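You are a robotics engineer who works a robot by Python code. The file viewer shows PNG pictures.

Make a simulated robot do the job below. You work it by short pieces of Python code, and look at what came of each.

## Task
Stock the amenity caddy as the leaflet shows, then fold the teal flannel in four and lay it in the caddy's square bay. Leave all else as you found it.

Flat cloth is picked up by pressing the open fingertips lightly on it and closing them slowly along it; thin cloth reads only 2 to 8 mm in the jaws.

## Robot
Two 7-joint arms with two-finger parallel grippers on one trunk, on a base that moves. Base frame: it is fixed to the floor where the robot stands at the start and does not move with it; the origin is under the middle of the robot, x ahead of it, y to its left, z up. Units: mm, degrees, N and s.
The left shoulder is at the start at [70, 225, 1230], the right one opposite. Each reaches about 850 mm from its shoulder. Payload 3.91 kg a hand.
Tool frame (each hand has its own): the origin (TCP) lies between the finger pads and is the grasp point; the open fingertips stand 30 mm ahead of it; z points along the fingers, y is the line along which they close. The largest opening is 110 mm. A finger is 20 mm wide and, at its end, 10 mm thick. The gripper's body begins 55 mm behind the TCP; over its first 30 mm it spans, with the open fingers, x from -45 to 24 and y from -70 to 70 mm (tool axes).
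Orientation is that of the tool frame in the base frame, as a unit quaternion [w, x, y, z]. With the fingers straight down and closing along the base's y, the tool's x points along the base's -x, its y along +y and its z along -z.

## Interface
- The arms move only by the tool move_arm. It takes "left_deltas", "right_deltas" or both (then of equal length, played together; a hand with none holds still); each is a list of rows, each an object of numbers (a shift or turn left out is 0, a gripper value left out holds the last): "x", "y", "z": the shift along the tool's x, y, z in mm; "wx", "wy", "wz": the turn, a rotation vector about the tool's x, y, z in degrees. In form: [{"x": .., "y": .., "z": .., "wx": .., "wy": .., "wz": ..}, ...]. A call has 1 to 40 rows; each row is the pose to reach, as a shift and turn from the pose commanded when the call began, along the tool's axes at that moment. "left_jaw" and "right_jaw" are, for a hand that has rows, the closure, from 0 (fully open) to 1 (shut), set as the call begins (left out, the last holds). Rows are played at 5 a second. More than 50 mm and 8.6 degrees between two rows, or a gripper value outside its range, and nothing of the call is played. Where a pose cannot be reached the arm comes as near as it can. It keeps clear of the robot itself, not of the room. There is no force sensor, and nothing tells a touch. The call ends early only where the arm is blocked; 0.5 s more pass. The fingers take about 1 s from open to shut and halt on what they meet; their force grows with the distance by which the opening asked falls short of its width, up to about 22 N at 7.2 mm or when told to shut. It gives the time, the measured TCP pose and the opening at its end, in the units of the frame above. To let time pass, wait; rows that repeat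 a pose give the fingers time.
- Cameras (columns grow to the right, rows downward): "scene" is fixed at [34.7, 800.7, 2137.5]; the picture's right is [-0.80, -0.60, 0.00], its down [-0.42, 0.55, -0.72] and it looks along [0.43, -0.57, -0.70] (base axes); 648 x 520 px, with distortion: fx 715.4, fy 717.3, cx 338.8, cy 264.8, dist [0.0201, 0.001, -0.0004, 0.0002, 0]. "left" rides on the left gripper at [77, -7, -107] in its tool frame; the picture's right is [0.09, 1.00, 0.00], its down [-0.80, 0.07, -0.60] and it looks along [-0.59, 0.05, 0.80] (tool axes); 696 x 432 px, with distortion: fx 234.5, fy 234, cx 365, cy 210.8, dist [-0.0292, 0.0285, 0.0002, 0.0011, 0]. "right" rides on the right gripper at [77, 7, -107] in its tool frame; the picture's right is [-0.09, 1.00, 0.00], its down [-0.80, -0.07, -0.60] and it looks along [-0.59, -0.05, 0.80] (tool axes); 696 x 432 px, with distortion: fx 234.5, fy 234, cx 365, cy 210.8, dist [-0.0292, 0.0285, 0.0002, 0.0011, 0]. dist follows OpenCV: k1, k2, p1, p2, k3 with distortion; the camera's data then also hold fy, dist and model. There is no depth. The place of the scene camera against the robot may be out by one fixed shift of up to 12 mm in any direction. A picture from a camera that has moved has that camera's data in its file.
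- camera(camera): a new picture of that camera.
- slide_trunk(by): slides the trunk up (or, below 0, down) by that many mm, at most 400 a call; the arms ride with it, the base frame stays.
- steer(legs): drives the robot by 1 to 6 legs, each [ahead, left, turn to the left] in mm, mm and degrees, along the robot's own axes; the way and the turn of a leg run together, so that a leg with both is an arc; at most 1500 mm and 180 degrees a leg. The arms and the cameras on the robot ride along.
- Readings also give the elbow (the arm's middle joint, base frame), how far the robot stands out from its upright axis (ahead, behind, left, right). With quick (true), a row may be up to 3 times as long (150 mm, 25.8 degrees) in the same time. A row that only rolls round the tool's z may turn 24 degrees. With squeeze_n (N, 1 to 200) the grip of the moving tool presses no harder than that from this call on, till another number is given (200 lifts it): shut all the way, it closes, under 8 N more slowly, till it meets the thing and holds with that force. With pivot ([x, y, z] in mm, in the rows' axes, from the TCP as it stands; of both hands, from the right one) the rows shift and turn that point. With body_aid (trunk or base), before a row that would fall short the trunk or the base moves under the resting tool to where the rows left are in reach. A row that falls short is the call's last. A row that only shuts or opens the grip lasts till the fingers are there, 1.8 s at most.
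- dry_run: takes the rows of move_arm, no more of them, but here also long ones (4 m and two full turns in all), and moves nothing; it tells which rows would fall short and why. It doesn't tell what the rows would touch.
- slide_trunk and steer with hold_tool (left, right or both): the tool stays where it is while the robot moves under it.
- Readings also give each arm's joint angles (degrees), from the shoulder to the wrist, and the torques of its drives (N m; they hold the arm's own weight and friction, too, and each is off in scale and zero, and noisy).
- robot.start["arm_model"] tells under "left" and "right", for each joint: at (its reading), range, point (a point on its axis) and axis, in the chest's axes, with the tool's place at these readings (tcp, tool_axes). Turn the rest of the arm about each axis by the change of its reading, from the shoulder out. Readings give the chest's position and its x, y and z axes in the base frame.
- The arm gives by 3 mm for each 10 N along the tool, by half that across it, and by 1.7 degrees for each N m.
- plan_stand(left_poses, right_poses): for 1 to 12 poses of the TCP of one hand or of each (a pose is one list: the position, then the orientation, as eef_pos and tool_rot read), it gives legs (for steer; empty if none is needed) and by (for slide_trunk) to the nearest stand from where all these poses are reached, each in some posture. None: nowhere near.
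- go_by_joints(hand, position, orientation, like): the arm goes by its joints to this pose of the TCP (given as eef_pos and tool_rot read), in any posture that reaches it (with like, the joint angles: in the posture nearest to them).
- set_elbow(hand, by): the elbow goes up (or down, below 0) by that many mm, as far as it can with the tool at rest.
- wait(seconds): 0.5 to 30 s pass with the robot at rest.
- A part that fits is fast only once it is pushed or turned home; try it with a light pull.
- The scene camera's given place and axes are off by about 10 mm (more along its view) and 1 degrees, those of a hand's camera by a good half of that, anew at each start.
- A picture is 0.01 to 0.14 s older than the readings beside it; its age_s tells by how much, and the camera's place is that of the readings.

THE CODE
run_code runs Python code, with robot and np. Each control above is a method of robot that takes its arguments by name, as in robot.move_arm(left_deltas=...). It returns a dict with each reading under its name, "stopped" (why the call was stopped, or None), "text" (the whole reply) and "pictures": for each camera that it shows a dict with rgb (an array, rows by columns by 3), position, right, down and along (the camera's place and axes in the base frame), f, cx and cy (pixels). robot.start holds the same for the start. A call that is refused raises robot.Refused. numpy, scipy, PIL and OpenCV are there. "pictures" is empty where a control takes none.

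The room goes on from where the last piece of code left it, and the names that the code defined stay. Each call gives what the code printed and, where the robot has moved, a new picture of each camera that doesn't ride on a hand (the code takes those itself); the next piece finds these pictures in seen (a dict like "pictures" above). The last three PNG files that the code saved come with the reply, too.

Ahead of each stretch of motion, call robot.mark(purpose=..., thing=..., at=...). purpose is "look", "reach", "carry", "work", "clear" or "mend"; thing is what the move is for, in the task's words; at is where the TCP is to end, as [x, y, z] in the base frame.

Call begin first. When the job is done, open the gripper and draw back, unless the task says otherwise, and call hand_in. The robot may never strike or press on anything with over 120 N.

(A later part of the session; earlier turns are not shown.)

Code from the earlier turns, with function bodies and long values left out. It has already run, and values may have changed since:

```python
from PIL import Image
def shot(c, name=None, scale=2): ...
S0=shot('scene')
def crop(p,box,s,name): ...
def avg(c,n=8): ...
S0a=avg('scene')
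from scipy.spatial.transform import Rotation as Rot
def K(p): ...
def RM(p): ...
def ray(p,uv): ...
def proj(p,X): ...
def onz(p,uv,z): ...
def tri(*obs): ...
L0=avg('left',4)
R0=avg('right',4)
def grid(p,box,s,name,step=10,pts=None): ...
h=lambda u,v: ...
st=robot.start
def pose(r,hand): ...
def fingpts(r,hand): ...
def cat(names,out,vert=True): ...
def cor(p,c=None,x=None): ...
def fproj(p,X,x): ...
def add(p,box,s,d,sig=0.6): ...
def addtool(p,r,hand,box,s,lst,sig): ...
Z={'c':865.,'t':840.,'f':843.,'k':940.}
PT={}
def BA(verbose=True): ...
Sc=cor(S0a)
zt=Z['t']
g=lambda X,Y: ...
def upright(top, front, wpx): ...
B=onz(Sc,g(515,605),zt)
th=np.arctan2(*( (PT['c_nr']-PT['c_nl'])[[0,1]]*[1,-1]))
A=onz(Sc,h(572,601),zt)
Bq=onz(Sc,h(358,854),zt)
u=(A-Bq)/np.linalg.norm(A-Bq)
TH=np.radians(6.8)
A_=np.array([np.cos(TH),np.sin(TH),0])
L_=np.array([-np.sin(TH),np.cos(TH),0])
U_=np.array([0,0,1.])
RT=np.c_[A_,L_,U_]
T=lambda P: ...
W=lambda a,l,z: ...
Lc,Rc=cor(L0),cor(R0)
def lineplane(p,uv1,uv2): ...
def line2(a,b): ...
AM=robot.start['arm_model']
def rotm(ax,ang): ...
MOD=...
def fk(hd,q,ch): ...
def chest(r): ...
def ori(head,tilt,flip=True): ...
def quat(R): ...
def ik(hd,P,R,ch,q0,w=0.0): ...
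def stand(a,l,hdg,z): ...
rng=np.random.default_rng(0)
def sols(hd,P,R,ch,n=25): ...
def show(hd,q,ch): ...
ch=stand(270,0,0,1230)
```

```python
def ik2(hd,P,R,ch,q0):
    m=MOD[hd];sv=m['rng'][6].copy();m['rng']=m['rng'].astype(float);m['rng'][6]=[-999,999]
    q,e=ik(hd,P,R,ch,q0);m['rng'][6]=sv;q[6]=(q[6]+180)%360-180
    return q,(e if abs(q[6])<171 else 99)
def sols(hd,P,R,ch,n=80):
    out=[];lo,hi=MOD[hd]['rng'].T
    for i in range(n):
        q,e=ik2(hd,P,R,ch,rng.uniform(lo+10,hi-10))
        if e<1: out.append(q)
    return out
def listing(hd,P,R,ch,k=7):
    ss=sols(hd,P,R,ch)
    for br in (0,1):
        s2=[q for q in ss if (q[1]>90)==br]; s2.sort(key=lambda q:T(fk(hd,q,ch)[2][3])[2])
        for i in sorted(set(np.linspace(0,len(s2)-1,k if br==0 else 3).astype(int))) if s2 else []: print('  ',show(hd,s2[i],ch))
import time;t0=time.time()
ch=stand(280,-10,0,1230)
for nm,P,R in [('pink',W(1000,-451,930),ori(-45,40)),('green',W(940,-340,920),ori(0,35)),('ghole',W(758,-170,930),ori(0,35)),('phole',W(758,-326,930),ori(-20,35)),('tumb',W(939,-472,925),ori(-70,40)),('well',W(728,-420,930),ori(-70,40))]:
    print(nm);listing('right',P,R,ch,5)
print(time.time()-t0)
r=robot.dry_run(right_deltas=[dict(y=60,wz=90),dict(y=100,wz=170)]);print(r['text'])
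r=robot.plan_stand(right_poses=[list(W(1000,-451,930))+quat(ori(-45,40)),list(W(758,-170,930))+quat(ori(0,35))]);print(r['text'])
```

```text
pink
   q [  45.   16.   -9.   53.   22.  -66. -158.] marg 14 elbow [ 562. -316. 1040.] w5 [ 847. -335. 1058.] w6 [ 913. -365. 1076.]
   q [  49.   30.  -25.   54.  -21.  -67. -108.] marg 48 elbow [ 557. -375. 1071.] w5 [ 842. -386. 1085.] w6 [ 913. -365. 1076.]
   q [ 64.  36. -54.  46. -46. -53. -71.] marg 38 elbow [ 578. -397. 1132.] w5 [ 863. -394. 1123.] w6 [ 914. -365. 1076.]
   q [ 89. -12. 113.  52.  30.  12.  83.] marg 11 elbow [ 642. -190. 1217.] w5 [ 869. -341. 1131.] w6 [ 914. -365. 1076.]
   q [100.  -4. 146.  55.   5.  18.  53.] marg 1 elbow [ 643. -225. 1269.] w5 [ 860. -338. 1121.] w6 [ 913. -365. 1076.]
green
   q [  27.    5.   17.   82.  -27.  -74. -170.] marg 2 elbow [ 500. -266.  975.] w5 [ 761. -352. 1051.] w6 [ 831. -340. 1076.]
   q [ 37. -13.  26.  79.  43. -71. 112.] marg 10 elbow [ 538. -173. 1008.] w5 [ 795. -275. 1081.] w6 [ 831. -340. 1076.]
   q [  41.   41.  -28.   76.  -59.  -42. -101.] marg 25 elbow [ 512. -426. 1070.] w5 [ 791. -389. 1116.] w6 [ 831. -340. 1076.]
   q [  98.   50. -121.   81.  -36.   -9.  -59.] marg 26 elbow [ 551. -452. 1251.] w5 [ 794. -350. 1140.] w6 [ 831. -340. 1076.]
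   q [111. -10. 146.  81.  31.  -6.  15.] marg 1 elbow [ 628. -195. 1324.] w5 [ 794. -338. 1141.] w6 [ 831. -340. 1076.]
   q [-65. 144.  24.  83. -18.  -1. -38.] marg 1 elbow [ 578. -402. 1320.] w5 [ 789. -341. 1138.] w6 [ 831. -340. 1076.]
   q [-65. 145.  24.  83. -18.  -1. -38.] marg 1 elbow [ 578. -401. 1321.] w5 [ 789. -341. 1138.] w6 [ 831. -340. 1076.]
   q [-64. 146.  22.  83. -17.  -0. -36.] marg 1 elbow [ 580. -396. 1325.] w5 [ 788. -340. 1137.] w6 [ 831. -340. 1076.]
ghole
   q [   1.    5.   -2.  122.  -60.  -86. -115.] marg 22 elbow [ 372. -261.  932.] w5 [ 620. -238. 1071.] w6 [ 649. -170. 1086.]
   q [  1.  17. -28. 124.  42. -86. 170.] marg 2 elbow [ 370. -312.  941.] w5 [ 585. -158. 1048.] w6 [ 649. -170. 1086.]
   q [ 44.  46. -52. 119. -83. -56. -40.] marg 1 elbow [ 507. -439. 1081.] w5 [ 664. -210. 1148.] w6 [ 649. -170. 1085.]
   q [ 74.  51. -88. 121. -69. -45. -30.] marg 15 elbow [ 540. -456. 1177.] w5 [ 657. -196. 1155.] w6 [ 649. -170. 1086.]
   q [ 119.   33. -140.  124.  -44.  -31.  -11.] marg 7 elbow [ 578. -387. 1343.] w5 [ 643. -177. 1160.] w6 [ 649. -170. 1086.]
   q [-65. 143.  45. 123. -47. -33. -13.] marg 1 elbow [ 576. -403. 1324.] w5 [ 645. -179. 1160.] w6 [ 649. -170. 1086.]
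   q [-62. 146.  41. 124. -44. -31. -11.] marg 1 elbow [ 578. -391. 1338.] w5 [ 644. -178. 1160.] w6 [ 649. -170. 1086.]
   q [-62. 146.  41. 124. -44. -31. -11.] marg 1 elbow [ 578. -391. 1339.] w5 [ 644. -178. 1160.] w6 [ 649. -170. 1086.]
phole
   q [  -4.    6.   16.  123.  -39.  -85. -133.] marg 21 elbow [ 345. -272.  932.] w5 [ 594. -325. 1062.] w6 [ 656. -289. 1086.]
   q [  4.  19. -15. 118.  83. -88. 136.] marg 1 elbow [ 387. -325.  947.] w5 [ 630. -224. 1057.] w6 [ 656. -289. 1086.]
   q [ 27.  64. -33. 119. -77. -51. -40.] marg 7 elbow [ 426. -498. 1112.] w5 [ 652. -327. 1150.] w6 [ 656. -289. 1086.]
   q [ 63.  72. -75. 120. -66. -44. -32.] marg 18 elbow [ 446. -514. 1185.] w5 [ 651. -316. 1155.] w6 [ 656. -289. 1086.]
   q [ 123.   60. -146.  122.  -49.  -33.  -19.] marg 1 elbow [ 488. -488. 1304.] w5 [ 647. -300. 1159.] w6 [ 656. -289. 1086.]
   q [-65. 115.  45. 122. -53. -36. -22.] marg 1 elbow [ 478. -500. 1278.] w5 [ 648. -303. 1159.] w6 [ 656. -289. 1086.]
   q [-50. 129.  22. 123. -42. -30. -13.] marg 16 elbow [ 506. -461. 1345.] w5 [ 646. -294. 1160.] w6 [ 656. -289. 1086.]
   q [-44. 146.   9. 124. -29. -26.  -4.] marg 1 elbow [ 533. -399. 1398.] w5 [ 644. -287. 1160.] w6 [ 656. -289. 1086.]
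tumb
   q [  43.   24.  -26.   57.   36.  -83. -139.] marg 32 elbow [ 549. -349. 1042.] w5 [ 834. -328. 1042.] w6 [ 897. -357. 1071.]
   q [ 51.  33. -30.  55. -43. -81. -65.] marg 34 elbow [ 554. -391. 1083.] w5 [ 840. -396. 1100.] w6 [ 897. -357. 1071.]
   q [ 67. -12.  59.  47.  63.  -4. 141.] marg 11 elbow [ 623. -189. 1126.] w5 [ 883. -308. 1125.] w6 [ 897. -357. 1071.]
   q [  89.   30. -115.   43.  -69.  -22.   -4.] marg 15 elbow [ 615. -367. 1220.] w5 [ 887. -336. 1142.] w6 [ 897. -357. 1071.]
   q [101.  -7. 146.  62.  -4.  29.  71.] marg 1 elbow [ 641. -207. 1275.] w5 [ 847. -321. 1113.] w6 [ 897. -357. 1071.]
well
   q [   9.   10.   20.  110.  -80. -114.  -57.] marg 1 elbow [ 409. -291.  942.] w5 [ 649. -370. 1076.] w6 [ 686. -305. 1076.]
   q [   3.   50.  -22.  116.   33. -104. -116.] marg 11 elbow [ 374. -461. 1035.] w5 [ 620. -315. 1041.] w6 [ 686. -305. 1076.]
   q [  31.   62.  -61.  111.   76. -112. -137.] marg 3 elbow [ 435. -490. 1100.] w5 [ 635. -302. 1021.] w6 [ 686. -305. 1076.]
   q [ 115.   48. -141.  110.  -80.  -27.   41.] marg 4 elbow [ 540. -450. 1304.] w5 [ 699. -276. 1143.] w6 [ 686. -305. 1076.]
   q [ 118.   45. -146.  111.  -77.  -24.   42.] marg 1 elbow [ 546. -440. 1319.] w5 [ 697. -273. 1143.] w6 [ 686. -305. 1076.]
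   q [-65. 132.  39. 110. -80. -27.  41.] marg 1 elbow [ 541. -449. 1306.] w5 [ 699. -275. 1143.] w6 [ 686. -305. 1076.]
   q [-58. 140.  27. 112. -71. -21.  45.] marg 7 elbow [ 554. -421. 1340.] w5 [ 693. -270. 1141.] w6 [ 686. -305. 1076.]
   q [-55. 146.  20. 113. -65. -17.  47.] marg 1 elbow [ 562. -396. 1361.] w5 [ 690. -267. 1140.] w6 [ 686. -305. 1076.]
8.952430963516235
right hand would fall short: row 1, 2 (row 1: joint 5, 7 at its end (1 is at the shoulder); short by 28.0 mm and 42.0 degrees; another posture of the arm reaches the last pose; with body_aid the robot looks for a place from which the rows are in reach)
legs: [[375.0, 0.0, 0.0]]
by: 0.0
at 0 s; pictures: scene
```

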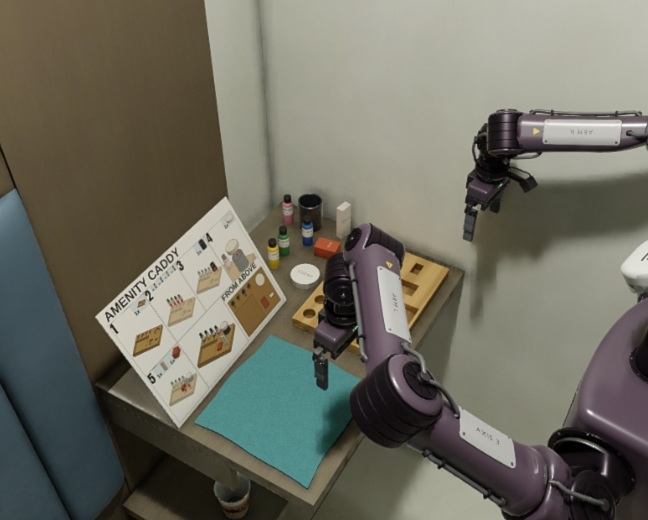

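```python
def ikfix(hd,P,R,ch,q0,j,val):
    m=MOD[hd];sv=m['rng'].copy();m['rng']=m['rng'].astype(float);m['rng'][j]=[val-1.01,val+1.01];m['rng'][6]=[-999,999]
    q,e=ik(hd,P,R,ch,q0);m['rng']=sv;return q,e
KEY=[('pink',W(1000,-451,930),ori(-45,40)),('green',W(940,-340,920),ori(0,35)),('ghole',W(758,-170,930),ori(0,35)),('phole',W(758,-326,930),ori(-45,40)),('tumb',W(939,-472,925),ori(-70,40)),('well',W(728,-420,930),ori(-70,40)),('carton',W(842,-481,940),ori(-90,35)),('kslot',W(604,-436,945),ori(-90,35)),('soap',W(604,-364,910),ori(0,20))]
for sd_ in [(250,-50,25,1130),(250,-50,25,1230),(270,-20,10,1130)]:
    ch=stand(*sd_);print(sd_)
    for nm,P,R in KEY:
        for v in (145,125):
            q,e=ikfix('right',P,R,ch,[-40,v,20,90,-40,-10,0],1,v)
            print('  ',nm,round(e),show('right',q,ch))
```

```text
(250, -50, 25, 1130)
   pink 0 q [-44. 145. -18.  78. -29.   9.  14.] marg 2 elbow [ 642. -310. 1294.] w5 [ 872. -327. 1125.] w6 [ 914. -365. 1076.]
   pink 0 q [-42. 125.   8.  74. -52.  -5.  -8.] marg 22 elbow [ 625. -391. 1248.] w5 [ 882. -335. 1137.] w6 [ 914. -365. 1076.]
   green 0 q [-26. 145. -28. 103.  -3.   4. -22.] marg 2 elbow [ 587. -338. 1341.] w5 [ 784. -338. 1134.] w6 [ 831. -340. 1076.]
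   green 0 q [-14. 125. -17. 102. -27.   0. -39.] marg 22 elbow [ 562. -427. 1289.] w5 [ 788. -340. 1137.] w6 [ 831. -340. 1076.]
   ghole 0 q [-14. 145.   3. 142. -40. -16.   5.] marg 2 elbow [ 547. -347. 1365.] w5 [ 624. -168. 1156.] w6 [ 649. -170. 1086.]
   ghole 0 q [-18. 125.  14. 141. -59. -20.  -0.] marg 3 elbow [ 571. -416. 1293.] w5 [ 629. -170. 1158.] w6 [ 649. -170. 1086.]
   phole 0 q [-14. 145.  -9. 137. -58. -14.  39.] marg 2 elbow [ 548. -351. 1363.] w5 [ 654. -206. 1140.] w6 [ 672. -240. 1076.]
   phole 0 q [-11. 125.  -1. 136. -77. -20.  34.] marg 7 elbow [ 555. -426. 1295.] w5 [ 661. -209. 1143.] w6 [ 672. -240. 1076.]
   tumb 0 q [-44. 145. -14.  81. -48.  13.  31.] marg 2 elbow [ 643. -308. 1292.] w5 [ 869. -306. 1117.] w6 [ 897. -357. 1071.]
   tumb 0 q [-45. 125.  13.  75. -70.  -6.  14.] marg 14 elbow [ 630. -388. 1242.] w5 [ 884. -317. 1132.] w6 [ 897. -357. 1071.]
   well 0 q [-11. 145. -22. 132. -59.  -6.  49.] marg 2 elbow [ 536. -360. 1364.] w5 [ 677. -262. 1136.] w6 [ 686. -305. 1076.]
   well 0 q [ -0. 125. -19. 130. -81. -14.  43.] marg 3 elbow [ 526. -444. 1298.] w5 [ 685. -266. 1140.] w6 [ 686. -305. 1076.]
   carton 0 q [-31. 145. -20.  94. -55.  20.  46.] marg 2 elbow [ 606. -327. 1328.] w5 [ 823. -317. 1143.] w6 [ 842. -372. 1096.]
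   carton 0 q [-27. 125.  -2.  88. -79.   4.  34.] marg 5 elbow [ 594. -408. 1275.] w5 [ 839. -326. 1155.] w6 [ 842. -372. 1096.]
   kslot 12 q [ 10. 145. -35. 143. -69.   5.  58.] marg 1 elbow [ 457. -401. 1369.] w5 [ 616. -288. 1161.] w6 [ 619. -333. 1101.]
   kslot 60 q [ 36. 125. -52. 143. -83.  -7.  53.] marg 1 elbow [ 436. -492. 1267.] w5 [ 611. -309. 1136.] w6 [ 604. -337. 1067.]
   soap 30 q [ 97. 145. -84. 143. -83.   2. -68.] marg 1 elbow [ 272. -495. 1102.] w5 [ 537. -403. 1157.] w6 [ 561. -399. 1086.]
   soap 53 q [ 78. 125. -74. 143. -83.  -1. -45.] marg 1 elbow [ 374. -523. 1168.] w5 [ 594. -340. 1162.] w6 [ 606. -343. 1088.]
(250, -50, 25, 1230)
   pink 0 q [-61. 145. -16.  73. -22.   4.  23.] marg 2 elbow [ 678. -292. 1333.] w5 [ 875. -329. 1129.] w6 [ 914. -365. 1076.]
   pink 0 q [-61. 125.  13.  70. -42.  -8.  -3.] marg 5 elbow [ 653. -377. 1301.] w5 [ 885. -337. 1139.] w6 [ 914. -365. 1076.]
   green 0 q [-47. 145. -25.  97.   8.  -6. -17.] marg 2 elbow [ 648. -309. 1384.] w5 [ 794. -342. 1141.] w6 [ 831. -340. 1076.]
   green 0 q [-37. 125. -13.  97. -12.  -7. -35.] marg 22 elbow [ 613. -402. 1355.] w5 [ 794. -345. 1141.] w6 [ 831. -340. 1076.]
   ghole 0 q [-40. 145.   4. 135. -32. -34.   5.] marg 2 elbow [ 632. -308. 1409.] w5 [ 647. -167. 1161.] w6 [ 649. -170. 1086.]
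   ghole 0 q [-43. 125.  15. 134. -47. -38.  -5.] marg 10 elbow [ 628. -389. 1347.] w5 [ 652. -174. 1160.] w6 [ 649. -170. 1086.]
   phole 0 q [-41. 145.  -5. 130. -50. -27.  47.] marg 2 elbow [ 634. -309. 1404.] w5 [ 672. -204. 1142.] w6 [ 672. -240. 1076.]
   phole 0 q [-39. 125.   4. 129. -67. -34.  40.] marg 15 elbow [ 620. -395. 1353.] w5 [ 679. -210. 1144.] w6 [ 671. -240. 1076.]
   tumb 0 q [-61. 145. -12.  76. -39.  10.  41.] marg 2 elbow [ 679. -291. 1332.] w5 [ 870. -308. 1121.] w6 [ 897. -357. 1071.]
   tumb 0 q [-63. 125.  19.  70. -61.  -8.  19.] marg 3 elbow [ 657. -375. 1294.] w5 [ 887. -318. 1134.] w6 [ 897. -357. 1071.]
   well 0 q [-38. 145. -19. 126. -48. -16.  60.] marg 2 elbow [ 626. -317. 1411.] w5 [ 689. -263. 1137.] w6 [ 686. -305. 1076.]
   well 0 q [-29. 125. -13. 124. -66. -23.  52.] marg 18 elbow [ 598. -409. 1369.] w5 [ 698. -269. 1140.] w6 [ 686. -305. 1076.]
   carton 0 q [-49. 145. -19.  91. -42.  17.  57.] marg 2 elbow [ 654. -305. 1377.] w5 [ 824. -321. 1148.] w6 [ 842. -372. 1096.]
   carton 0 q [-45. 125.   0.  86. -66.   2.  42.] marg 18 elbow [ 630. -391. 1339.] w5 [ 840. -328. 1156.] w6 [ 842. -372. 1096.]
   kslot 0 q [-25. 145. -33. 141. -46. -12.  74.] marg 2 elbow [ 584. -341. 1442.] w5 [ 619. -288. 1163.] w6 [ 604. -327. 1101.]
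   kslot 0 q [ -5. 125. -36. 139. -70. -18.  68.] marg 5 elbow [ 537. -442. 1391.] w5 [ 625. -293. 1164.] w6 [ 604. -327. 1101.]
   soap 9 q [-31. 145. -68. 143.  33. -17. -51.] marg 1 elbow [ 596. -342. 1430.] w5 [ 533. -392. 1156.] w6 [ 544. -373. 1084.]
   soap 79 q [ 112.  125. -134.  143.  -65.  -25.  -73.] marg 1 elbow [ 381. -517. 1158.] w5 [ 579. -314. 1123.] w6 [ 572. -273. 1061.]
(270, -20, 10, 1130)
   pink 0 q [-58. 145.  17.  66. -46.   4.  -4.] marg 2 elbow [ 619. -356. 1249.] w5 [ 877. -327. 1129.] w6 [ 914. -365. 1076.]
   pink 21 q [-65. 125.  50.  70. -57. -17. -23.] marg 1 elbow [ 584. -433. 1198.] w5 [ 855. -365. 1142.] w6 [ 888. -377. 1076.]
   green 0 q [-37. 145.  -2.  95. -13.   6. -28.] marg 2 elbow [ 564. -371. 1314.] w5 [ 782. -336. 1133.] w6 [ 831. -340. 1076.]
   green 0 q [-43. 125.  22.  94. -36.  -0. -46.] marg 22 elbow [ 547. -444. 1250.] w5 [ 788. -340. 1137.] w6 [ 831. -340. 1076.]
   ghole 0 q [-29. 145.  24. 135. -44. -15.   0.] marg 2 elbow [ 535. -369. 1342.] w5 [ 623. -170. 1156.] w6 [ 649. -170. 1086.]
   ghole 0 q [-49. 125.  50. 134. -67. -22.  -7.] marg 10 elbow [ 559. -437. 1242.] w5 [ 632. -174. 1158.] w6 [ 649. -170. 1086.]
   phole 0 q [-28. 145.  13. 130. -62. -14.  34.] marg 2 elbow [ 533. -372. 1341.] w5 [ 654. -207. 1141.] w6 [ 672. -240. 1076.]
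   phole 0 q [-40. 125.  33. 128. -83. -22.  29.] marg 1 elbow [ 540. -443. 1260.] w5 [ 663. -212. 1145.] w6 [ 672. -240. 1076.]
   tumb 0 q [-59. 145.  22.  66. -65.   3.  15.] marg 2 elbow [ 622. -354. 1243.] w5 [ 879. -309. 1125.] w6 [ 897. -357. 1071.]
   tumb 26 q [-65. 125.  51.  73. -74. -21.   3.] marg 1 elbow [ 584. -433. 1198.] w5 [ 853. -351. 1146.] w6 [ 866. -372. 1075.]
   well 0 q [-25. 145.   1. 125. -64.  -6.  46.] marg 2 elbow [ 521. -378. 1346.] w5 [ 676. -262. 1136.] w6 [ 686. -305. 1076.]
   well 4 q [-26. 125.  13. 123. -83. -15.  39.] marg 1 elbow [ 509. -452. 1280.] w5 [ 683. -273. 1142.] w6 [ 684. -309. 1076.]
   carton 0 q [-45. 145.   9.  82. -69.  15.  36.] marg 2 elbow [ 589. -363. 1291.] w5 [ 831. -318. 1146.] w6 [ 842. -372. 1096.]
   carton 20 q [-49. 125.  33.  83. -83.  -6.  27.] marg 1 elbow [ 559. -440. 1237.] w5 [ 820. -350. 1162.] w6 [ 822. -385. 1095.]
   kslot 0 q [ -5. 145. -13. 141. -67.   5.  60.] marg 2 elbow [ 443. -395. 1371.] w5 [ 598. -282. 1160.] w6 [ 604. -327. 1101.]
   kslot 18 q [  6. 125. -16. 140. -83.  -3.  54.] marg 1 elbow [ 416. -474. 1300.] w5 [ 599. -304. 1161.] w6 [ 598. -341. 1096.]
   soap 26 q [ 20. 145. -49. 143. -25.  11. -49.] marg 1 elbow [ 335. -423. 1358.] w5 [ 536. -380. 1158.] w6 [ 565. -387. 1090.]
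   soap 18 q [103. 125. -90. 143. -83.  -2. -63.] marg 1 elbow [ 268. -509. 1096.] w5 [ 522. -394. 1156.] w6 [ 546. -387. 1085.]
at 0 s; pictures: none, as the robot has not moved
```

```python
from scipy.spatial.transform import Slerp
CUR=robot.start; CMD={hd:pose(CUR,hd) for hd in ('left','right')}
def upd(r,reset=False):
    global CUR; CUR=r
    if reset:
        for hd in CMD: CMD[hd]=pose(r,hd)
    return r
def rep(r=None,hands=('right',)):
    r=r or CUR
    for hd in hands:
        t,R=pose(r,hd);c=CMD[hd]
        print(hd,'T',T(t).round(1),'err',T(t-c[0]).round(1),np.degrees(Rot.from_matrix(R@c[1].T).as_rotvec()).round(1),'open',r[hd+'_opening'],'q',r[hd+'_joint angles'],'elbow',T(r[hd+'_elbow']).round())
    print(' t',r['time'],'stopped',r['stopped'],'out',r['stands out'],'base',r['robot x, y, heading'],'chest z',r['chest position'][2])
def dense(start,wps,rad=25):
    """polyline through the waypoints (P,R) with rounded corners -> dense samples"""
    Ps=[start[0]]+[np.array(w[0],float) for w in wps];Rs=[start[1]]
    for w in wps: Rs.append(Rs[-1] if w[1] is None else w[1])
    ln=[max(np.linalg.norm(Ps[i+1]-Ps[i]),np.degrees(Rot.from_matrix(Rs[i+1]@Rs[i].T).magnitude())*5.6,1e-3) for i in range(len(wps))]
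    s=np.r_[0,np.cumsum(ln)];n=max(int(s[-1]),8)+1;ss=np.linspace(0,s[-1],n)
    P=np.array([np.interp(ss,s,np.array(Ps)[:,k]) for k in range(3)]).T
    Q=Slerp(s,Rot.from_matrix(Rs))(ss)
    if rad and len(wps)>1:
        P2=P.copy()
        for i in range(n):
            k=min(int(rad),i,n-1-i);P2[i]=P[i-k:i+k+1].mean(0)
        P=P2
    return ss,P,Q
def sample(d,n):
    ss,P,Q=d;u=np.arange(1,n+1)/n;ta=min(.3,2.0/n) if n>2 else 0
    if ta:
        v=1/(1-ta);f=np.where(u<ta,.5*v*u*u/ta,np.where(u>1-ta,1-.5*v*(1-u)**2/ta,v*(u-ta/2)))
    else:f=u
    x=np.clip(f*ss[-1],0,ss[-1]);return np.array([np.interp(x,ss,P[:,k]) for k in range(3)]).T,Slerp(ss,Q)(x).as_matrix()
def torows(start,P,R):
    rows=[]
    for p,r in zip(P,R):
        d=start[1].T@(p-start[0]);w=np.degrees(Rot.from_matrix(start[1].T@r).as_rotvec())
        rows.append(dict(zip(('x','y','z','wx','wy','wz'),[round(float(v),3) for v in np.r_[d,w]])))
    return rows
def plan(paths,step=42,rad=25,n=None,ref='cmd'):
    st_={hd:(CMD[hd] if ref=='cmd' else pose(CUR,hd)) for hd in paths}
    D={hd:dense(st_[hd],w,rad) for hd,w in paths.items()}
    if n is None:
        L=max(d[0][-1] for d in D.values());n=int(np.ceil(L/step));n=n+2 if n>4 else int(np.ceil(L/step/.7))
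    return st_,{hd:sample(D[hd],max(n,1)) for hd in paths}
def go(paths,step=42,rad=25,n=None,ref='cmd',dry=False,hold=0,**kw):
    st_,S=plan(paths,step,rad,n,ref)
    a={hd+'_deltas':torows(st_[hd],*S[hd]) for hd in paths}
    for k in a: a[k]+= [a[k][-1]]*hold
    if dry:
        r=robot.dry_run(**a);print(len(list(a.values())[0]),'rows:',r['text']);return r
    r=upd(robot.move_arm(**a,**kw))
    for hd in paths: CMD[hd]=(S[hd][0][-1],S[hd][1][-1])
    if r['stopped']:
        print('STOPPED',r['stopped'],r['text'])
    rep(r,tuple(paths));return r
def mark(p,thing,at): robot.mark(purpose=p,thing=thing,at=[round(float(v),1) for v in at])
def pic(c,n=3,name=None,s=2,rot=False):
    p=avg(c,n);p['cam']=c;p['st']=CUR
    if name:
        im=Image.fromarray(p['rgb']);im.resize((im.width*s,im.height*s),Image.BICUBIC).save(name)
    return p
R1=ori(-27,10);P1=np.array([500,-285,1150.])
Rm=Slerp([0,1],Rot.from_matrix([CMD['right'][1],R1]))(.5).as_matrix();print('mid tool x',Rm[:,0])
path=[(np.array([501,-296,1148.]),Rm),(P1,R1)]
go({'right':path},step=47,dry=True)
```

```text
mid tool x [-0.18 -0.98  0.09]
22 rows: every row is in reach
at 0 s; pictures: scene
```

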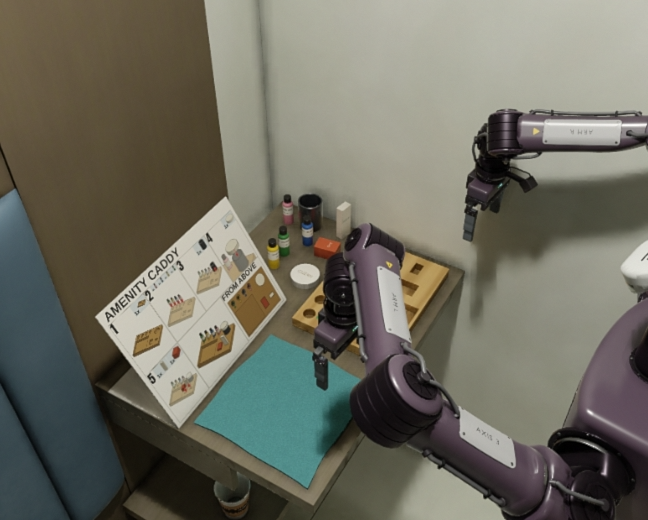

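```python
mark('reach','green bottle',P1)
Rq=Slerp([0,1],Rot.from_matrix([CMD['right'][1],R1]))(.25).as_matrix()
r=go({'right':[(np.array([501,-305,1147.]),Rq)]},step=45)
```

```text
right T [ 461.3 -360.2 1148.6] err [-0.1  2.   1.6] [-0.  -0.  -0.1] open 110.3 q [-29.5, 146.2, 32.3, 95.5, -73.9, 41.9, 92.4] elbow [ 163. -405. 1444.]
 t 2.4 stopped None out [568.0, 265.0, 410.0, 464.0] base [-2.8, -1.8, -0.1] chest z 1229.6
at 2 s; pictures: scene
```

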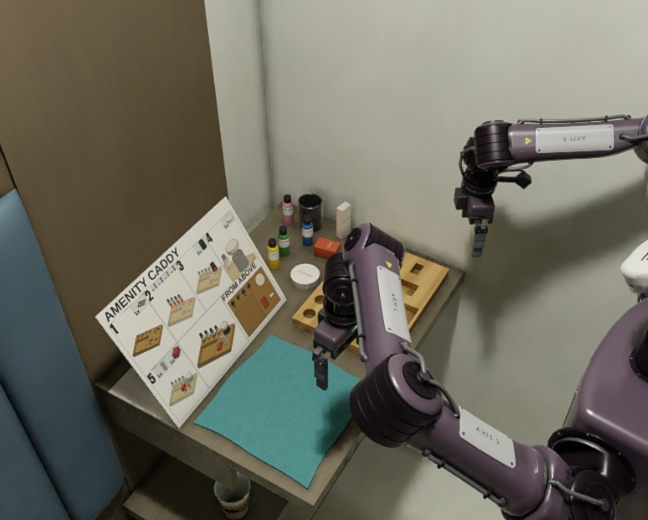

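```python
r=go({'right':[(P1,R1)]},step=44)
Ra=pic('right',3,'r.png')
```

```text
right T [ 461.9 -342.  1151. ] err [-0.9  0.2  1. ] [-0.  -0.1  0.2] open 110.3 q [-26.2, 140.6, 36.5, 104.6, -70.6, 32.2, -19.1] elbow [ 140. -424. 1436.]
 t 6.3 stopped None out [575.0, 265.0, 410.0, 488.0] base [-2.8, -1.8, -0.1] chest z 1229.4
at 6 s; pictures: scene, r.png
```

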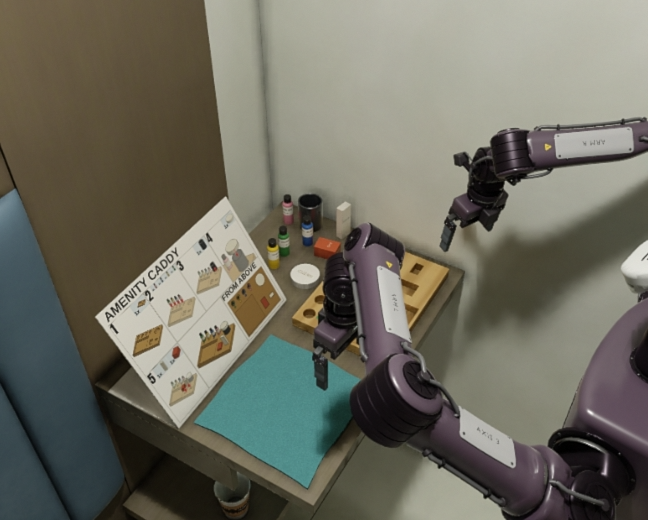

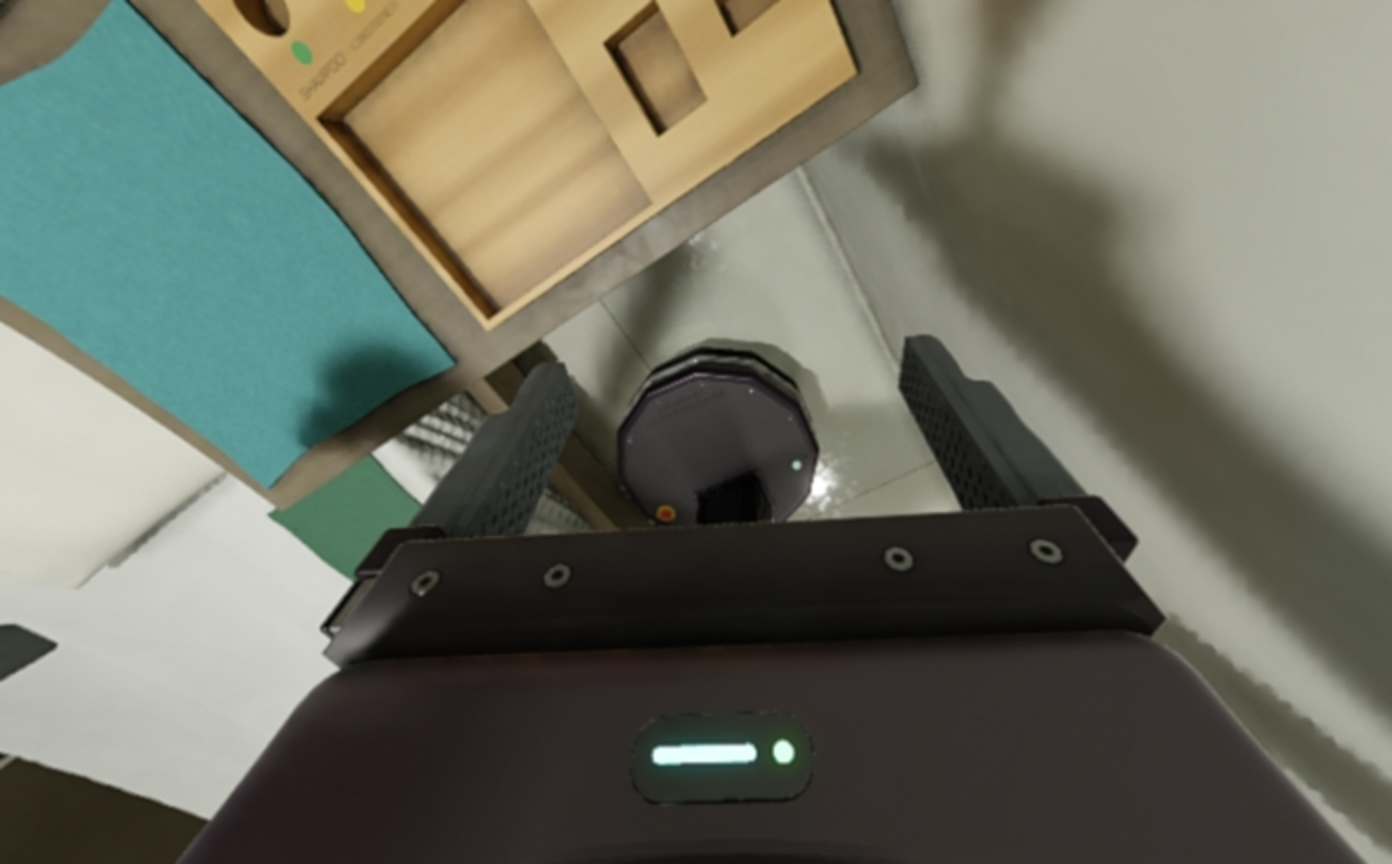

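```python
Rac=cor(Ra)
for z in (0,200,300):
    print(z,[T(onz(Rac,h(*u),z)).round() for u in [(617,440),(820,452),(700,372),(712,348)]])
print('column',[T(onz(Rac,h(*u),280)).round() for u in [(697,492),(752,472),(770,500)]])
# compare min-norm tracking with what the controller did
q=np.array(st['right_joint angles']);ch=chest(st)
p0,r0,_,_=fk('right',q,ch);off=p0-pose(st,'right')[0]
s0=pose(st,'right')
for wp in [(np.array([501,-305,1147.]),Rq),(P1,R1)]:
    P,R=sample(dense(s0,[wp]),30)
    for p,r_ in zip(P,R): q,e=ik('right',p+off,r_,ch,q)
    print(q);s0=wp
print(fk('right',CUR['right_joint angles'],chest(CUR))[0],pose(CUR,'right')[0],fk('right',CUR['right_joint angles'],chest(CUR))[2][3],CUR['right_elbow'])
```

```text
0 [array([113., 305.,   0.]), array([-249., -213.,    0.]), array([167., -38.,   0.]), array([ 210., -106.,    0.])]
200 [array([177., 198., 200.]), array([-129., -239.,  200.]), array([222., -91., 200.]), array([ 258., -149.,  200.])]
300 [array([208., 144., 300.]), array([ -68., -251.,  300.]), array([ 249., -118.,  300.]), array([ 282., -170.,  300.])]
column [array([-25.,  73., 280.]), array([-45., -78., 280.]), array([-142.,  -75.,  280.])]
[-30.23 146.    33.03  94.85 -74.91  41.7   91.66]
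[-21.72 146.    28.15 105.66 -61.76  36.46 -15.78]
[ 493.24 -284.19 1153.73] [ 499.1 -284.9 1151. ] [ 188.68 -406.37 1437.25] [189.1, -404.8, 1435.6]
at 6 s; pictures: none, as the robot has not moved
```

```python
def sim(hd,ch,q,start,seq,pr=True):
    for nm,P,R in seq:
        Ps,Rs=sample(dense(start,[(P,R)]),14);worst=0;emin=0
        for p,r_ in zip(Ps,Rs):
            q,e=ik(hd,p,r_,ch,q);worst=max(worst,e);emin=min(emin,T(fk(hd,q,ch)[2][3])[1])
        if pr:print(f'{nm:8s} e {worst:.0f} minl {emin:.0f}',show(hd,q,ch))
        start=(P,R)
    return q
def tip(P,R,beyond=3): return P-R[:,2]*(30-beyond)
SEQ=[]
for nm,a,l,hl,hd_ in [('green',940,-340,-170,0),('yellow',938,-286,-223,0),('blue',908,-405,-274,-10),('pink',1000,-451,-326,-25)]:
    R=ori(hd_,35);R2=ori(0,35);SEQ+=[(nm,tip(W(a,l,935),R),R),(' hole',tip(W(757,hl,1040),R2),R2),(' in',tip(W(757,hl,941),R2),R2)]
R=ori(-75,35);SEQ+=[('tumb',W(939,-472,930),R),('well',W(728,-420,936),R)]
R=ori(-40,10);SEQ+=[('lid',W(843,-287,892),R),('on',W(728,-420,965),R)]
R=ori(-94,35);SEQ+=[('carton',W(842,-481,950),R)];R=ori(-90,35);SEQ+=[('kslot',W(604,-436,956),R)]
SEQ+=[('soap',W(840,-395,900),ori(10,10)),('sslot',W(604,-364,915),ori(0,10))]
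for sd_ in [(190,-25,27,1230),(170,-25,33,1230)]:
    ch=stand(*sd_);q=np.array(CUR['right_joint angles']);p,r_,_,_=fk('right',q,ch);print(sd_,T(p));sim('right',ch,q,(p,r_),SEQ)
```

```text
(190, -25, 27, 1230) [ 754.97  -55.05 1156.64]
green    e 0 minl -435 q [-27. 102.   4.  86. -37.  -5. -59.] marg 39 elbow [ 525. -435. 1280.] w5 [ 775. -346. 1176.] w6 [ 815. -340. 1113.]
 hole    e 0 minl -449 q [ -1. 114.   4. 134. -66. -15. -15.] marg 10 elbow [ 493. -430. 1352.] w5 [ 607. -175. 1288.] w6 [ 633. -170. 1218.]
 in      e 0 minl -429 q [-22. 110.   4. 131. -52. -32. -20.] marg 13 elbow [ 528. -421. 1318.] w5 [ 626. -184. 1192.] w6 [ 633. -170. 1119.]
yellow   e 0 minl -433 q [-37. 111.   9.  90. -34.  -7. -48.] marg 29 elbow [ 549. -407. 1307.] w5 [ 776. -293. 1177.] w6 [ 813. -286. 1113.]
 hole    e 0 minl -444 q [ 20. 122. -24. 135. -53. -11. -25.] marg 9 elbow [ 435. -441. 1381.] w5 [ 601. -229. 1286.] w6 [ 633. -223. 1218.]
 in      e 0 minl -448 q [  9. 111. -32. 132. -42. -28. -33.] marg 12 elbow [ 479. -448. 1330.] w5 [ 619. -242. 1190.] w6 [ 633. -223. 1119.]
blue     e 0 minl -452 q [  4. 104. -30.  90. -36.  -7. -53.] marg 43 elbow [ 494. -452. 1292.] w5 [ 747. -385. 1177.] w6 [ 785. -384. 1113.]
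 hole    e 0 minl -451 q [ 25. 133. -39. 134. -38.  -6. -33.] marg 10 elbow [ 392. -429. 1415.] w5 [ 596. -279. 1283.] w6 [ 633. -274. 1218.]
 in      e 0 minl -445 q [ 16. 120. -48. 130. -28. -22. -41.] marg 14 elbow [ 448. -445. 1367.] w5 [ 610. -292. 1188.] w6 [ 633. -274. 1119.]
pink     e 0 minl -455 q [ 38.  67. -18.  51. -56. -37. -87.] marg 28 elbow [ 555. -398. 1147.] w5 [ 839. -426. 1163.] w6 [ 887. -398. 1113.]
 hole    e 0 minl -451 q [ 31. 137. -50. 131. -32.  -2. -43.] marg 10 elbow [ 362. -432. 1415.] w5 [ 591. -328. 1280.] w6 [ 633. -326. 1218.]
 in      e 0 minl -452 q [ 25. 124. -61. 127. -22. -16. -50.] marg 17 elbow [ 417. -452. 1373.] w5 [ 602. -342. 1185.] w6 [ 633. -326. 1119.]
tumb     e 0 minl -461 q [ 56.  59. -33.  35. -65. -62. -40.] marg 19 elbow [ 593. -353. 1152.] w5 [ 875. -399. 1144.] w6 [ 911. -367. 1086.]
well     e 39 minl -454 q [ -1. 100. -22. 106. -83. -27.  31.] marg 1 elbow [ 501. -451. 1278.] w5 [ 712. -296. 1163.] w6 [ 700. -315. 1092.]
lid      e 0 minl -451 q [-56. 118.  23.  84. -54.   9.  -4.] marg 10 elbow [ 586. -368. 1298.] w5 [ 800. -250. 1150.] w6 [ 818. -266. 1079.]
on       e 29 minl -488 q [-65.  67.  70. 102. -83. -17. -35.] marg 1 elbow [ 401. -488. 1182.] w5 [ 678. -421. 1204.] w6 [ 690. -405. 1132.]
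carton   e 28 minl -487 q [-64. 118.  27.  60. -77.  -2.  26.] marg 2 elbow [ 593. -364. 1282.] w5 [ 853. -331. 1168.] w6 [ 849. -372. 1106.]
kslot    e 0 minl -437 q [  7. 121. -43. 128. -73. -15.  56.] marg 11 elbow [ 467. -431. 1376.] w5 [ 620. -294. 1177.] w6 [ 604. -327. 1112.]
soap     e 0 minl -439 q [-33. 107.  -1.  78. -48.  18. -71.] marg 33 elbow [ 536. -423. 1291.] w5 [ 784. -383. 1156.] w6 [ 808. -401. 1087.]
sslot    e 0 minl -447 q [ 18. 132. -69. 132. -25.  -0. -50.] marg 12 elbow [ 409. -428. 1411.] w5 [ 558. -364. 1176.] w6 [ 571. -364. 1102.]
(170, -25, 33, 1230) [ 735.01    4.17 1156.64]
green    e 0 minl -422 q [  9. 100. -32.  84. -37.  -4. -62.] marg 47 elbow [ 517. -422. 1272.] w5 [ 775. -345. 1175.] w6 [ 815. -340. 1113.]
 hole    e 0 minl -422 q [ 18. 118. -20. 134. -61. -14. -18.] marg 10 elbow [ 471. -416. 1365.] w5 [ 605. -176. 1287.] w6 [ 633. -170. 1218.]
 in      e 0 minl -416 q [  8. 108. -28. 131. -50. -31. -25.] marg 13 elbow [ 508. -416. 1315.] w5 [ 624. -186. 1191.] w6 [ 633. -170. 1119.]
yellow   e 0 minl -419 q [  2.  93. -16.  87. -46. -14. -63.] marg 38 elbow [ 526. -419. 1240.] w5 [ 778. -302. 1177.] w6 [ 814. -286. 1113.]
 hole    e 0 minl -419 q [ 26. 131. -37. 135. -44.  -9. -27.] marg 9 elbow [ 416. -410. 1408.] w5 [ 598. -228. 1284.] w6 [ 633. -223. 1218.]
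 in      e 0 minl -418 q [ 17. 119. -47. 131. -34. -25. -34.] marg 13 elbow [ 471. -418. 1362.] w5 [ 615. -241. 1190.] w6 [ 633. -223. 1119.]
blue     e 0 minl -422 q [ 12. 109. -47.  88. -29.  -3. -49.] marg 38 elbow [ 500. -422. 1317.] w5 [ 744. -379. 1175.] w6 [ 785. -383. 1113.]
 hole    e 0 minl -421 q [ 28. 139. -49. 133. -32.  -4. -35.] marg 8 elbow [ 382. -400. 1429.] w5 [ 593. -277. 1282.] w6 [ 633. -274. 1218.]
 in      e 0 minl -417 q [ 21. 126. -59. 129. -22. -19. -42.] marg 15 elbow [ 443. -417. 1384.] w5 [ 607. -291. 1187.] w6 [ 633. -274. 1119.]
pink     e 0 minl -425 q [ 34.  74. -20.  47. -54. -29. -83.] marg 30 elbow [ 557. -383. 1167.] w5 [ 841. -417. 1169.] w6 [ 887. -398. 1113.]
 hole    e 0 minl -419 q [ 30. 143. -59. 129. -25.   0. -43.] marg 4 elbow [ 361. -398. 1434.] w5 [ 589. -326. 1279.] w6 [ 633. -326. 1218.]
 in      e 0 minl -422 q [ 26. 129. -70. 125. -16. -13. -50.] marg 18 elbow [ 419. -422. 1390.] w5 [ 600. -339. 1185.] w6 [ 633. -326. 1119.]
tumb     e 0 minl -431 q [ 53.  64. -32.  30. -62. -58. -43.] marg 22 elbow [ 594. -334. 1161.] w5 [ 873. -393. 1145.] w6 [ 911. -367. 1086.]
well     e 0 minl -434 q [ 28. 104. -53. 105. -79. -25.  28.] marg 5 elbow [ 493. -434. 1288.] w5 [ 710. -296. 1163.] w6 [ 700. -315. 1092.]
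lid      e 0 minl -434 q [ 38.  77. -42.  75. -81. -18. -25.] marg 3 elbow [ 555. -388. 1179.] w5 [ 818. -278. 1153.] w6 [ 818. -266. 1079.]
on       e 0 minl -439 q [ 33. 120. -62. 103. -57.   9. -21.] marg 27 elbow [ 437. -439. 1348.] w5 [ 687. -380. 1223.] w6 [ 703. -399. 1152.]
carton   e 0 minl -439 q [-58. 113.  18.  58. -75.   0.  24.] marg 8 elbow [ 591. -345. 1281.] w5 [ 852. -329. 1167.] w6 [ 850. -372. 1106.]
kslot    e 0 minl -411 q [ 13. 126. -56. 126. -67. -14.  53.] marg 17 elbow [ 463. -404. 1391.] w5 [ 618. -294. 1177.] w6 [ 604. -327. 1112.]
soap     e 0 minl -409 q [-15. 105. -23.  76. -45.  21. -71.] marg 39 elbow [ 535. -402. 1296.] w5 [ 783. -380. 1155.] w6 [ 807. -401. 1087.]
sslot    e 0 minl -411 q [ 18. 136. -77. 130. -19.   2. -51.] marg 11 elbow [ 418. -397. 1423.] w5 [ 556. -361. 1176.] w6 [ 571. -364. 1102.]
at 6 s; pictures: none, as the robot has not moved
```

```python
ch=stand(170,-22,38,1230);q=np.array(CUR['right_joint angles']);p,r_,_,_=fk('right',q,ch);print(T(p));sim('right',ch,q,(p,r_),SEQ)
def leg_to(a,l,hdg):
    x,y,h0=CUR['robot x, y, heading'];d=rotm([0,0,1],-np.radians(h0))@(W(a,l,0)-[x,y,0]);th=np.radians(hdg-h0)+TH
    v=rotm([0,0,1],-th/2)@d*((th/2)/np.sin(th/2) if abs(th)>1e-4 else 1);return [float(v[0]),float(v[1]),float(np.degrees(th))]
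print(leg_to(170,-22,38))
```

```text
[ 730.32   56.31 1156.64]
green    e 0 minl -401 q [ 24. 107. -56.  86. -30.  -0. -58.] marg 40 elbow [ 523. -401. 1300.] w5 [ 773. -340. 1174.] w6 [ 815. -340. 1113.]
 hole    e 0 minl -406 q [ 33. 125. -37. 137. -57. -13. -21.] marg 7 elbow [ 456. -404. 1375.] w5 [ 603. -176. 1286.] w6 [ 633. -170. 1218.]
 in      e 0 minl -404 q [ 25. 115. -50. 134. -43. -30. -27.] marg 10 elbow [ 502. -400. 1339.] w5 [ 622. -187. 1191.] w6 [ 633. -170. 1119.]
yellow   e 0 minl -400 q [ 21. 104. -47.  90. -36.  -7. -55.] marg 43 elbow [ 534. -396. 1290.] w5 [ 775. -294. 1177.] w6 [ 813. -286. 1113.]
 hole    e 0 minl -401 q [ 36. 137. -50. 137. -42.  -8. -30.] marg 7 elbow [ 403. -399. 1406.] w5 [ 597. -228. 1284.] w6 [ 633. -223. 1218.]
 in      e 0 minl -405 q [ 30. 124. -64. 133. -30. -24. -38.] marg 11 elbow [ 463. -405. 1369.] w5 [ 613. -242. 1189.] w6 [ 633. -223. 1119.]
blue     e 0 minl -406 q [ 26. 113. -66.  89. -26.  -1. -49.] marg 34 elbow [ 503. -405. 1326.] w5 [ 743. -377. 1175.] w6 [ 785. -383. 1113.]
 hole    e 0 minl -406 q [ 37. 144. -60. 134. -32.  -3. -39.] marg 3 elbow [ 372. -389. 1423.] w5 [ 592. -277. 1281.] w6 [ 633. -274. 1218.]
 in      e 0 minl -407 q [ 33. 130. -74. 130. -20. -18. -47.] marg 14 elbow [ 434. -407. 1384.] w5 [ 605. -291. 1186.] w6 [ 633. -274. 1119.]
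pink     e 0 minl -410 q [ 32.  87. -41.  51. -50. -12. -66.] marg 34 elbow [ 565. -377. 1215.] w5 [ 848. -395. 1176.] w6 [ 887. -398. 1113.]
 hole    e 0 minl -407 q [ 44. 146. -69. 129. -31.   1. -50.] marg 1 elbow [ 346. -401. 1408.] w5 [ 589. -325. 1279.] w6 [ 633. -326. 1218.]
 in      e 0 minl -421 q [ 43. 133. -85. 126. -19. -12. -56.] marg 14 elbow [ 399. -421. 1372.] w5 [ 598. -339. 1184.] w6 [ 633. -326. 1119.]
tumb     e 0 minl -425 q [ 58.  72. -54.  30. -68. -41. -30.] marg 16 elbow [ 608. -321. 1185.] w5 [ 887. -375. 1156.] w6 [ 911. -367. 1086.]
well     e 0 minl -416 q [ 38. 112. -69. 107. -73. -24.  26.] marg 11 elbow [ 494. -416. 1308.] w5 [ 708. -294. 1163.] w6 [ 700. -315. 1092.]
lid      e 0 minl -416 q [ 43.  89. -57.  81. -72.  -7. -21.] marg 12 elbow [ 561. -382. 1224.] w5 [ 812. -266. 1154.] w6 [ 818. -266. 1079.]
on       e 0 minl -425 q [ 44. 125. -74. 103. -57.  10. -24.] marg 22 elbow [ 434. -425. 1347.] w5 [ 688. -379. 1223.] w6 [ 703. -399. 1152.]
carton   e 0 minl -425 q [-44. 101.  14.  57. -79. -10.  18.] marg 5 elbow [ 585. -354. 1263.] w5 [ 856. -341. 1173.] w6 [ 850. -372. 1106.]
kslot    e 0 minl -384 q [ 18. 131. -68. 127. -61. -14.  50.] marg 16 elbow [ 466. -379. 1405.] w5 [ 618. -295. 1178.] w6 [ 604. -327. 1112.]
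soap     e 0 minl -382 q [ -1. 110. -48.  78. -34.  25. -66.] marg 37 elbow [ 547. -376. 1320.] w5 [ 778. -377. 1152.] w6 [ 808. -401. 1087.]
sslot    e 0 minl -380 q [ 19. 139. -88. 129. -13.   4. -53.] marg 8 elbow [ 434. -367. 1434.] w5 [ 555. -360. 1175.] w6 [ 571. -364. 1102.]
[165.35253829804287, -67.8920872057648, 44.900000000000006]
at 6 s; pictures: none, as the robot has not moved
```

```python
mark('reach','green bottle',W(730,56,1150))
r=upd(robot.steer(legs=[leg_to(170,-22,37)]),True);rep(r,('right','left'));print(T([*r['robot x, y, heading'][:2],0]))
Rb=pic('right',3,'r.png');Sb=pic('scene',6,'s.png')
```

```text
right T [ 742.5   46.7 1152.3] err [0. 0. 0.] [0. 0. 0.] open 110.3 q [-26.2, 140.6, 36.5, 104.7, -70.6, 32.2, -18.9] elbow [ 567. -233. 1437.]
left T [ 504.3  396.5 1140. ] err [0. 0. 0.] [0. 0. 0.] open 109.6 q [130.3, 24.5, -116.9, 88.2, -83.8, 36.1, 146.8] elbow [ 206.  421. 1404.]
 t 8.9 stopped None out [573.0, 265.0, 410.0, 489.0] base [173.6, -3.6, 43.7] chest z 1231.7
[171.95 -24.13   0.  ]
at 9 s; pictures: scene, r.png, s.png
```

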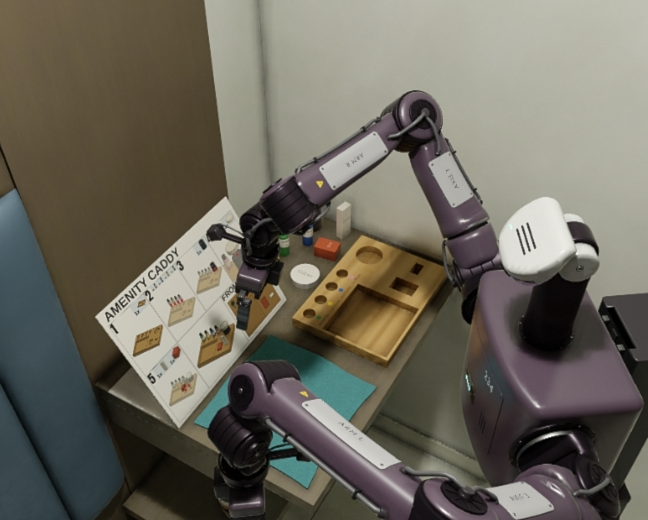

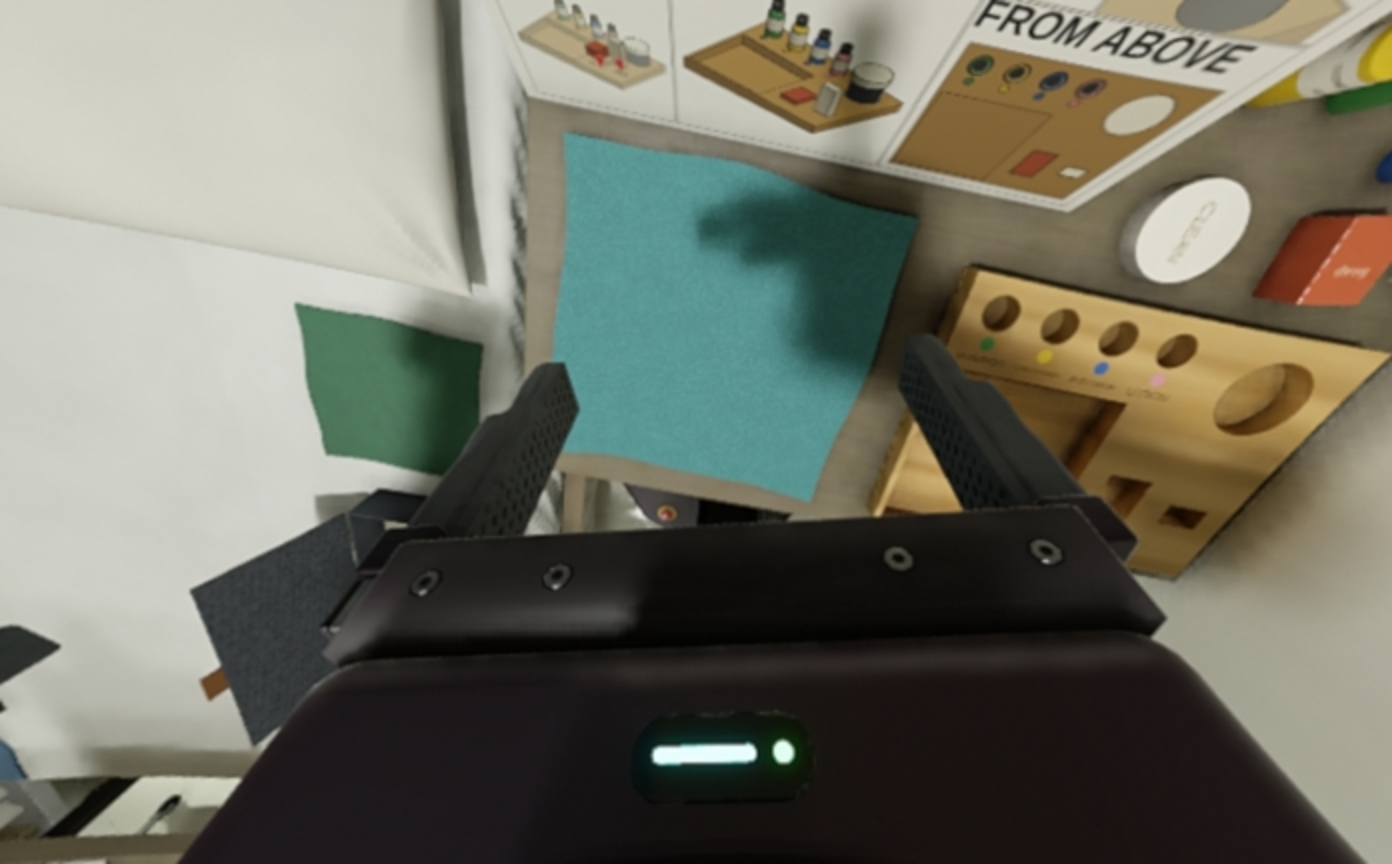

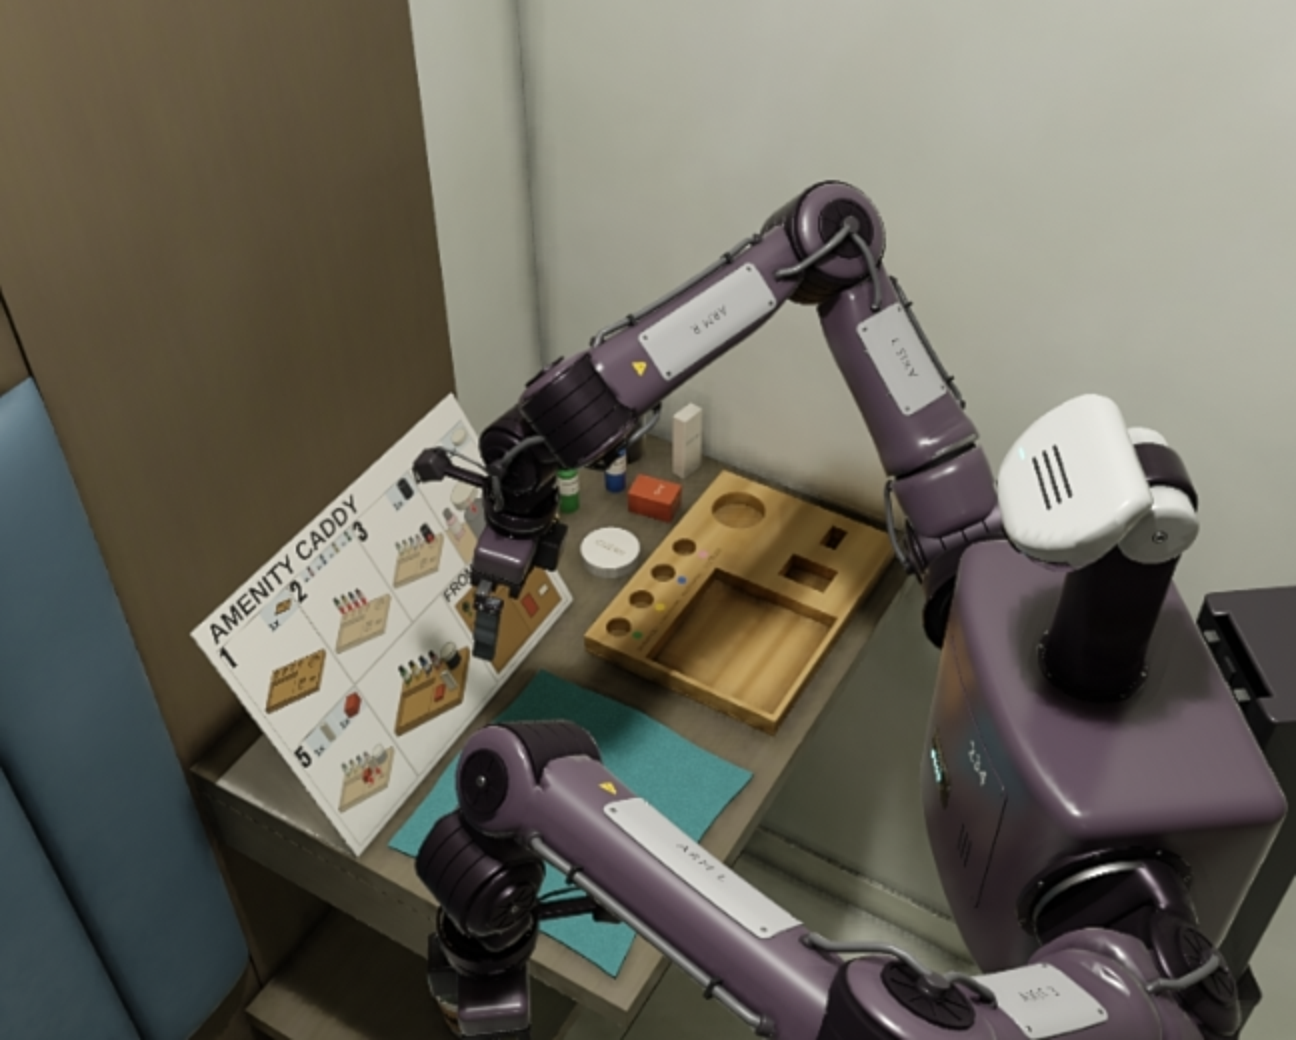

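```python
Rg=ori(0,35);Pw=W(800,-275,1045)
mark('reach','green bottle',tip(W(940,-340,935),Rg))
go({'right':[(Pw,Rg)]},dry=True)
r=go({'right':[(Pw,Rg)]})
Rc1=pic('right',4,'r.png')
```

```text
11 rows: every row is in reach
right T [ 800.  -274.9 1045. ] err [-0.   0.1  0. ] [-0.1  0.  -0.1] open 110.3 q [39.4, 129.5, -57.2, 123.3, -40.2, -6.4, -43.4] elbow [ 426. -418. 1376.]
 t 11.5 stopped None out [568.0, 265.0, 409.0, 644.0] base [173.7, -3.7, 43.7] chest z 1230.0
at 11 s; pictures: scene, r.png
```

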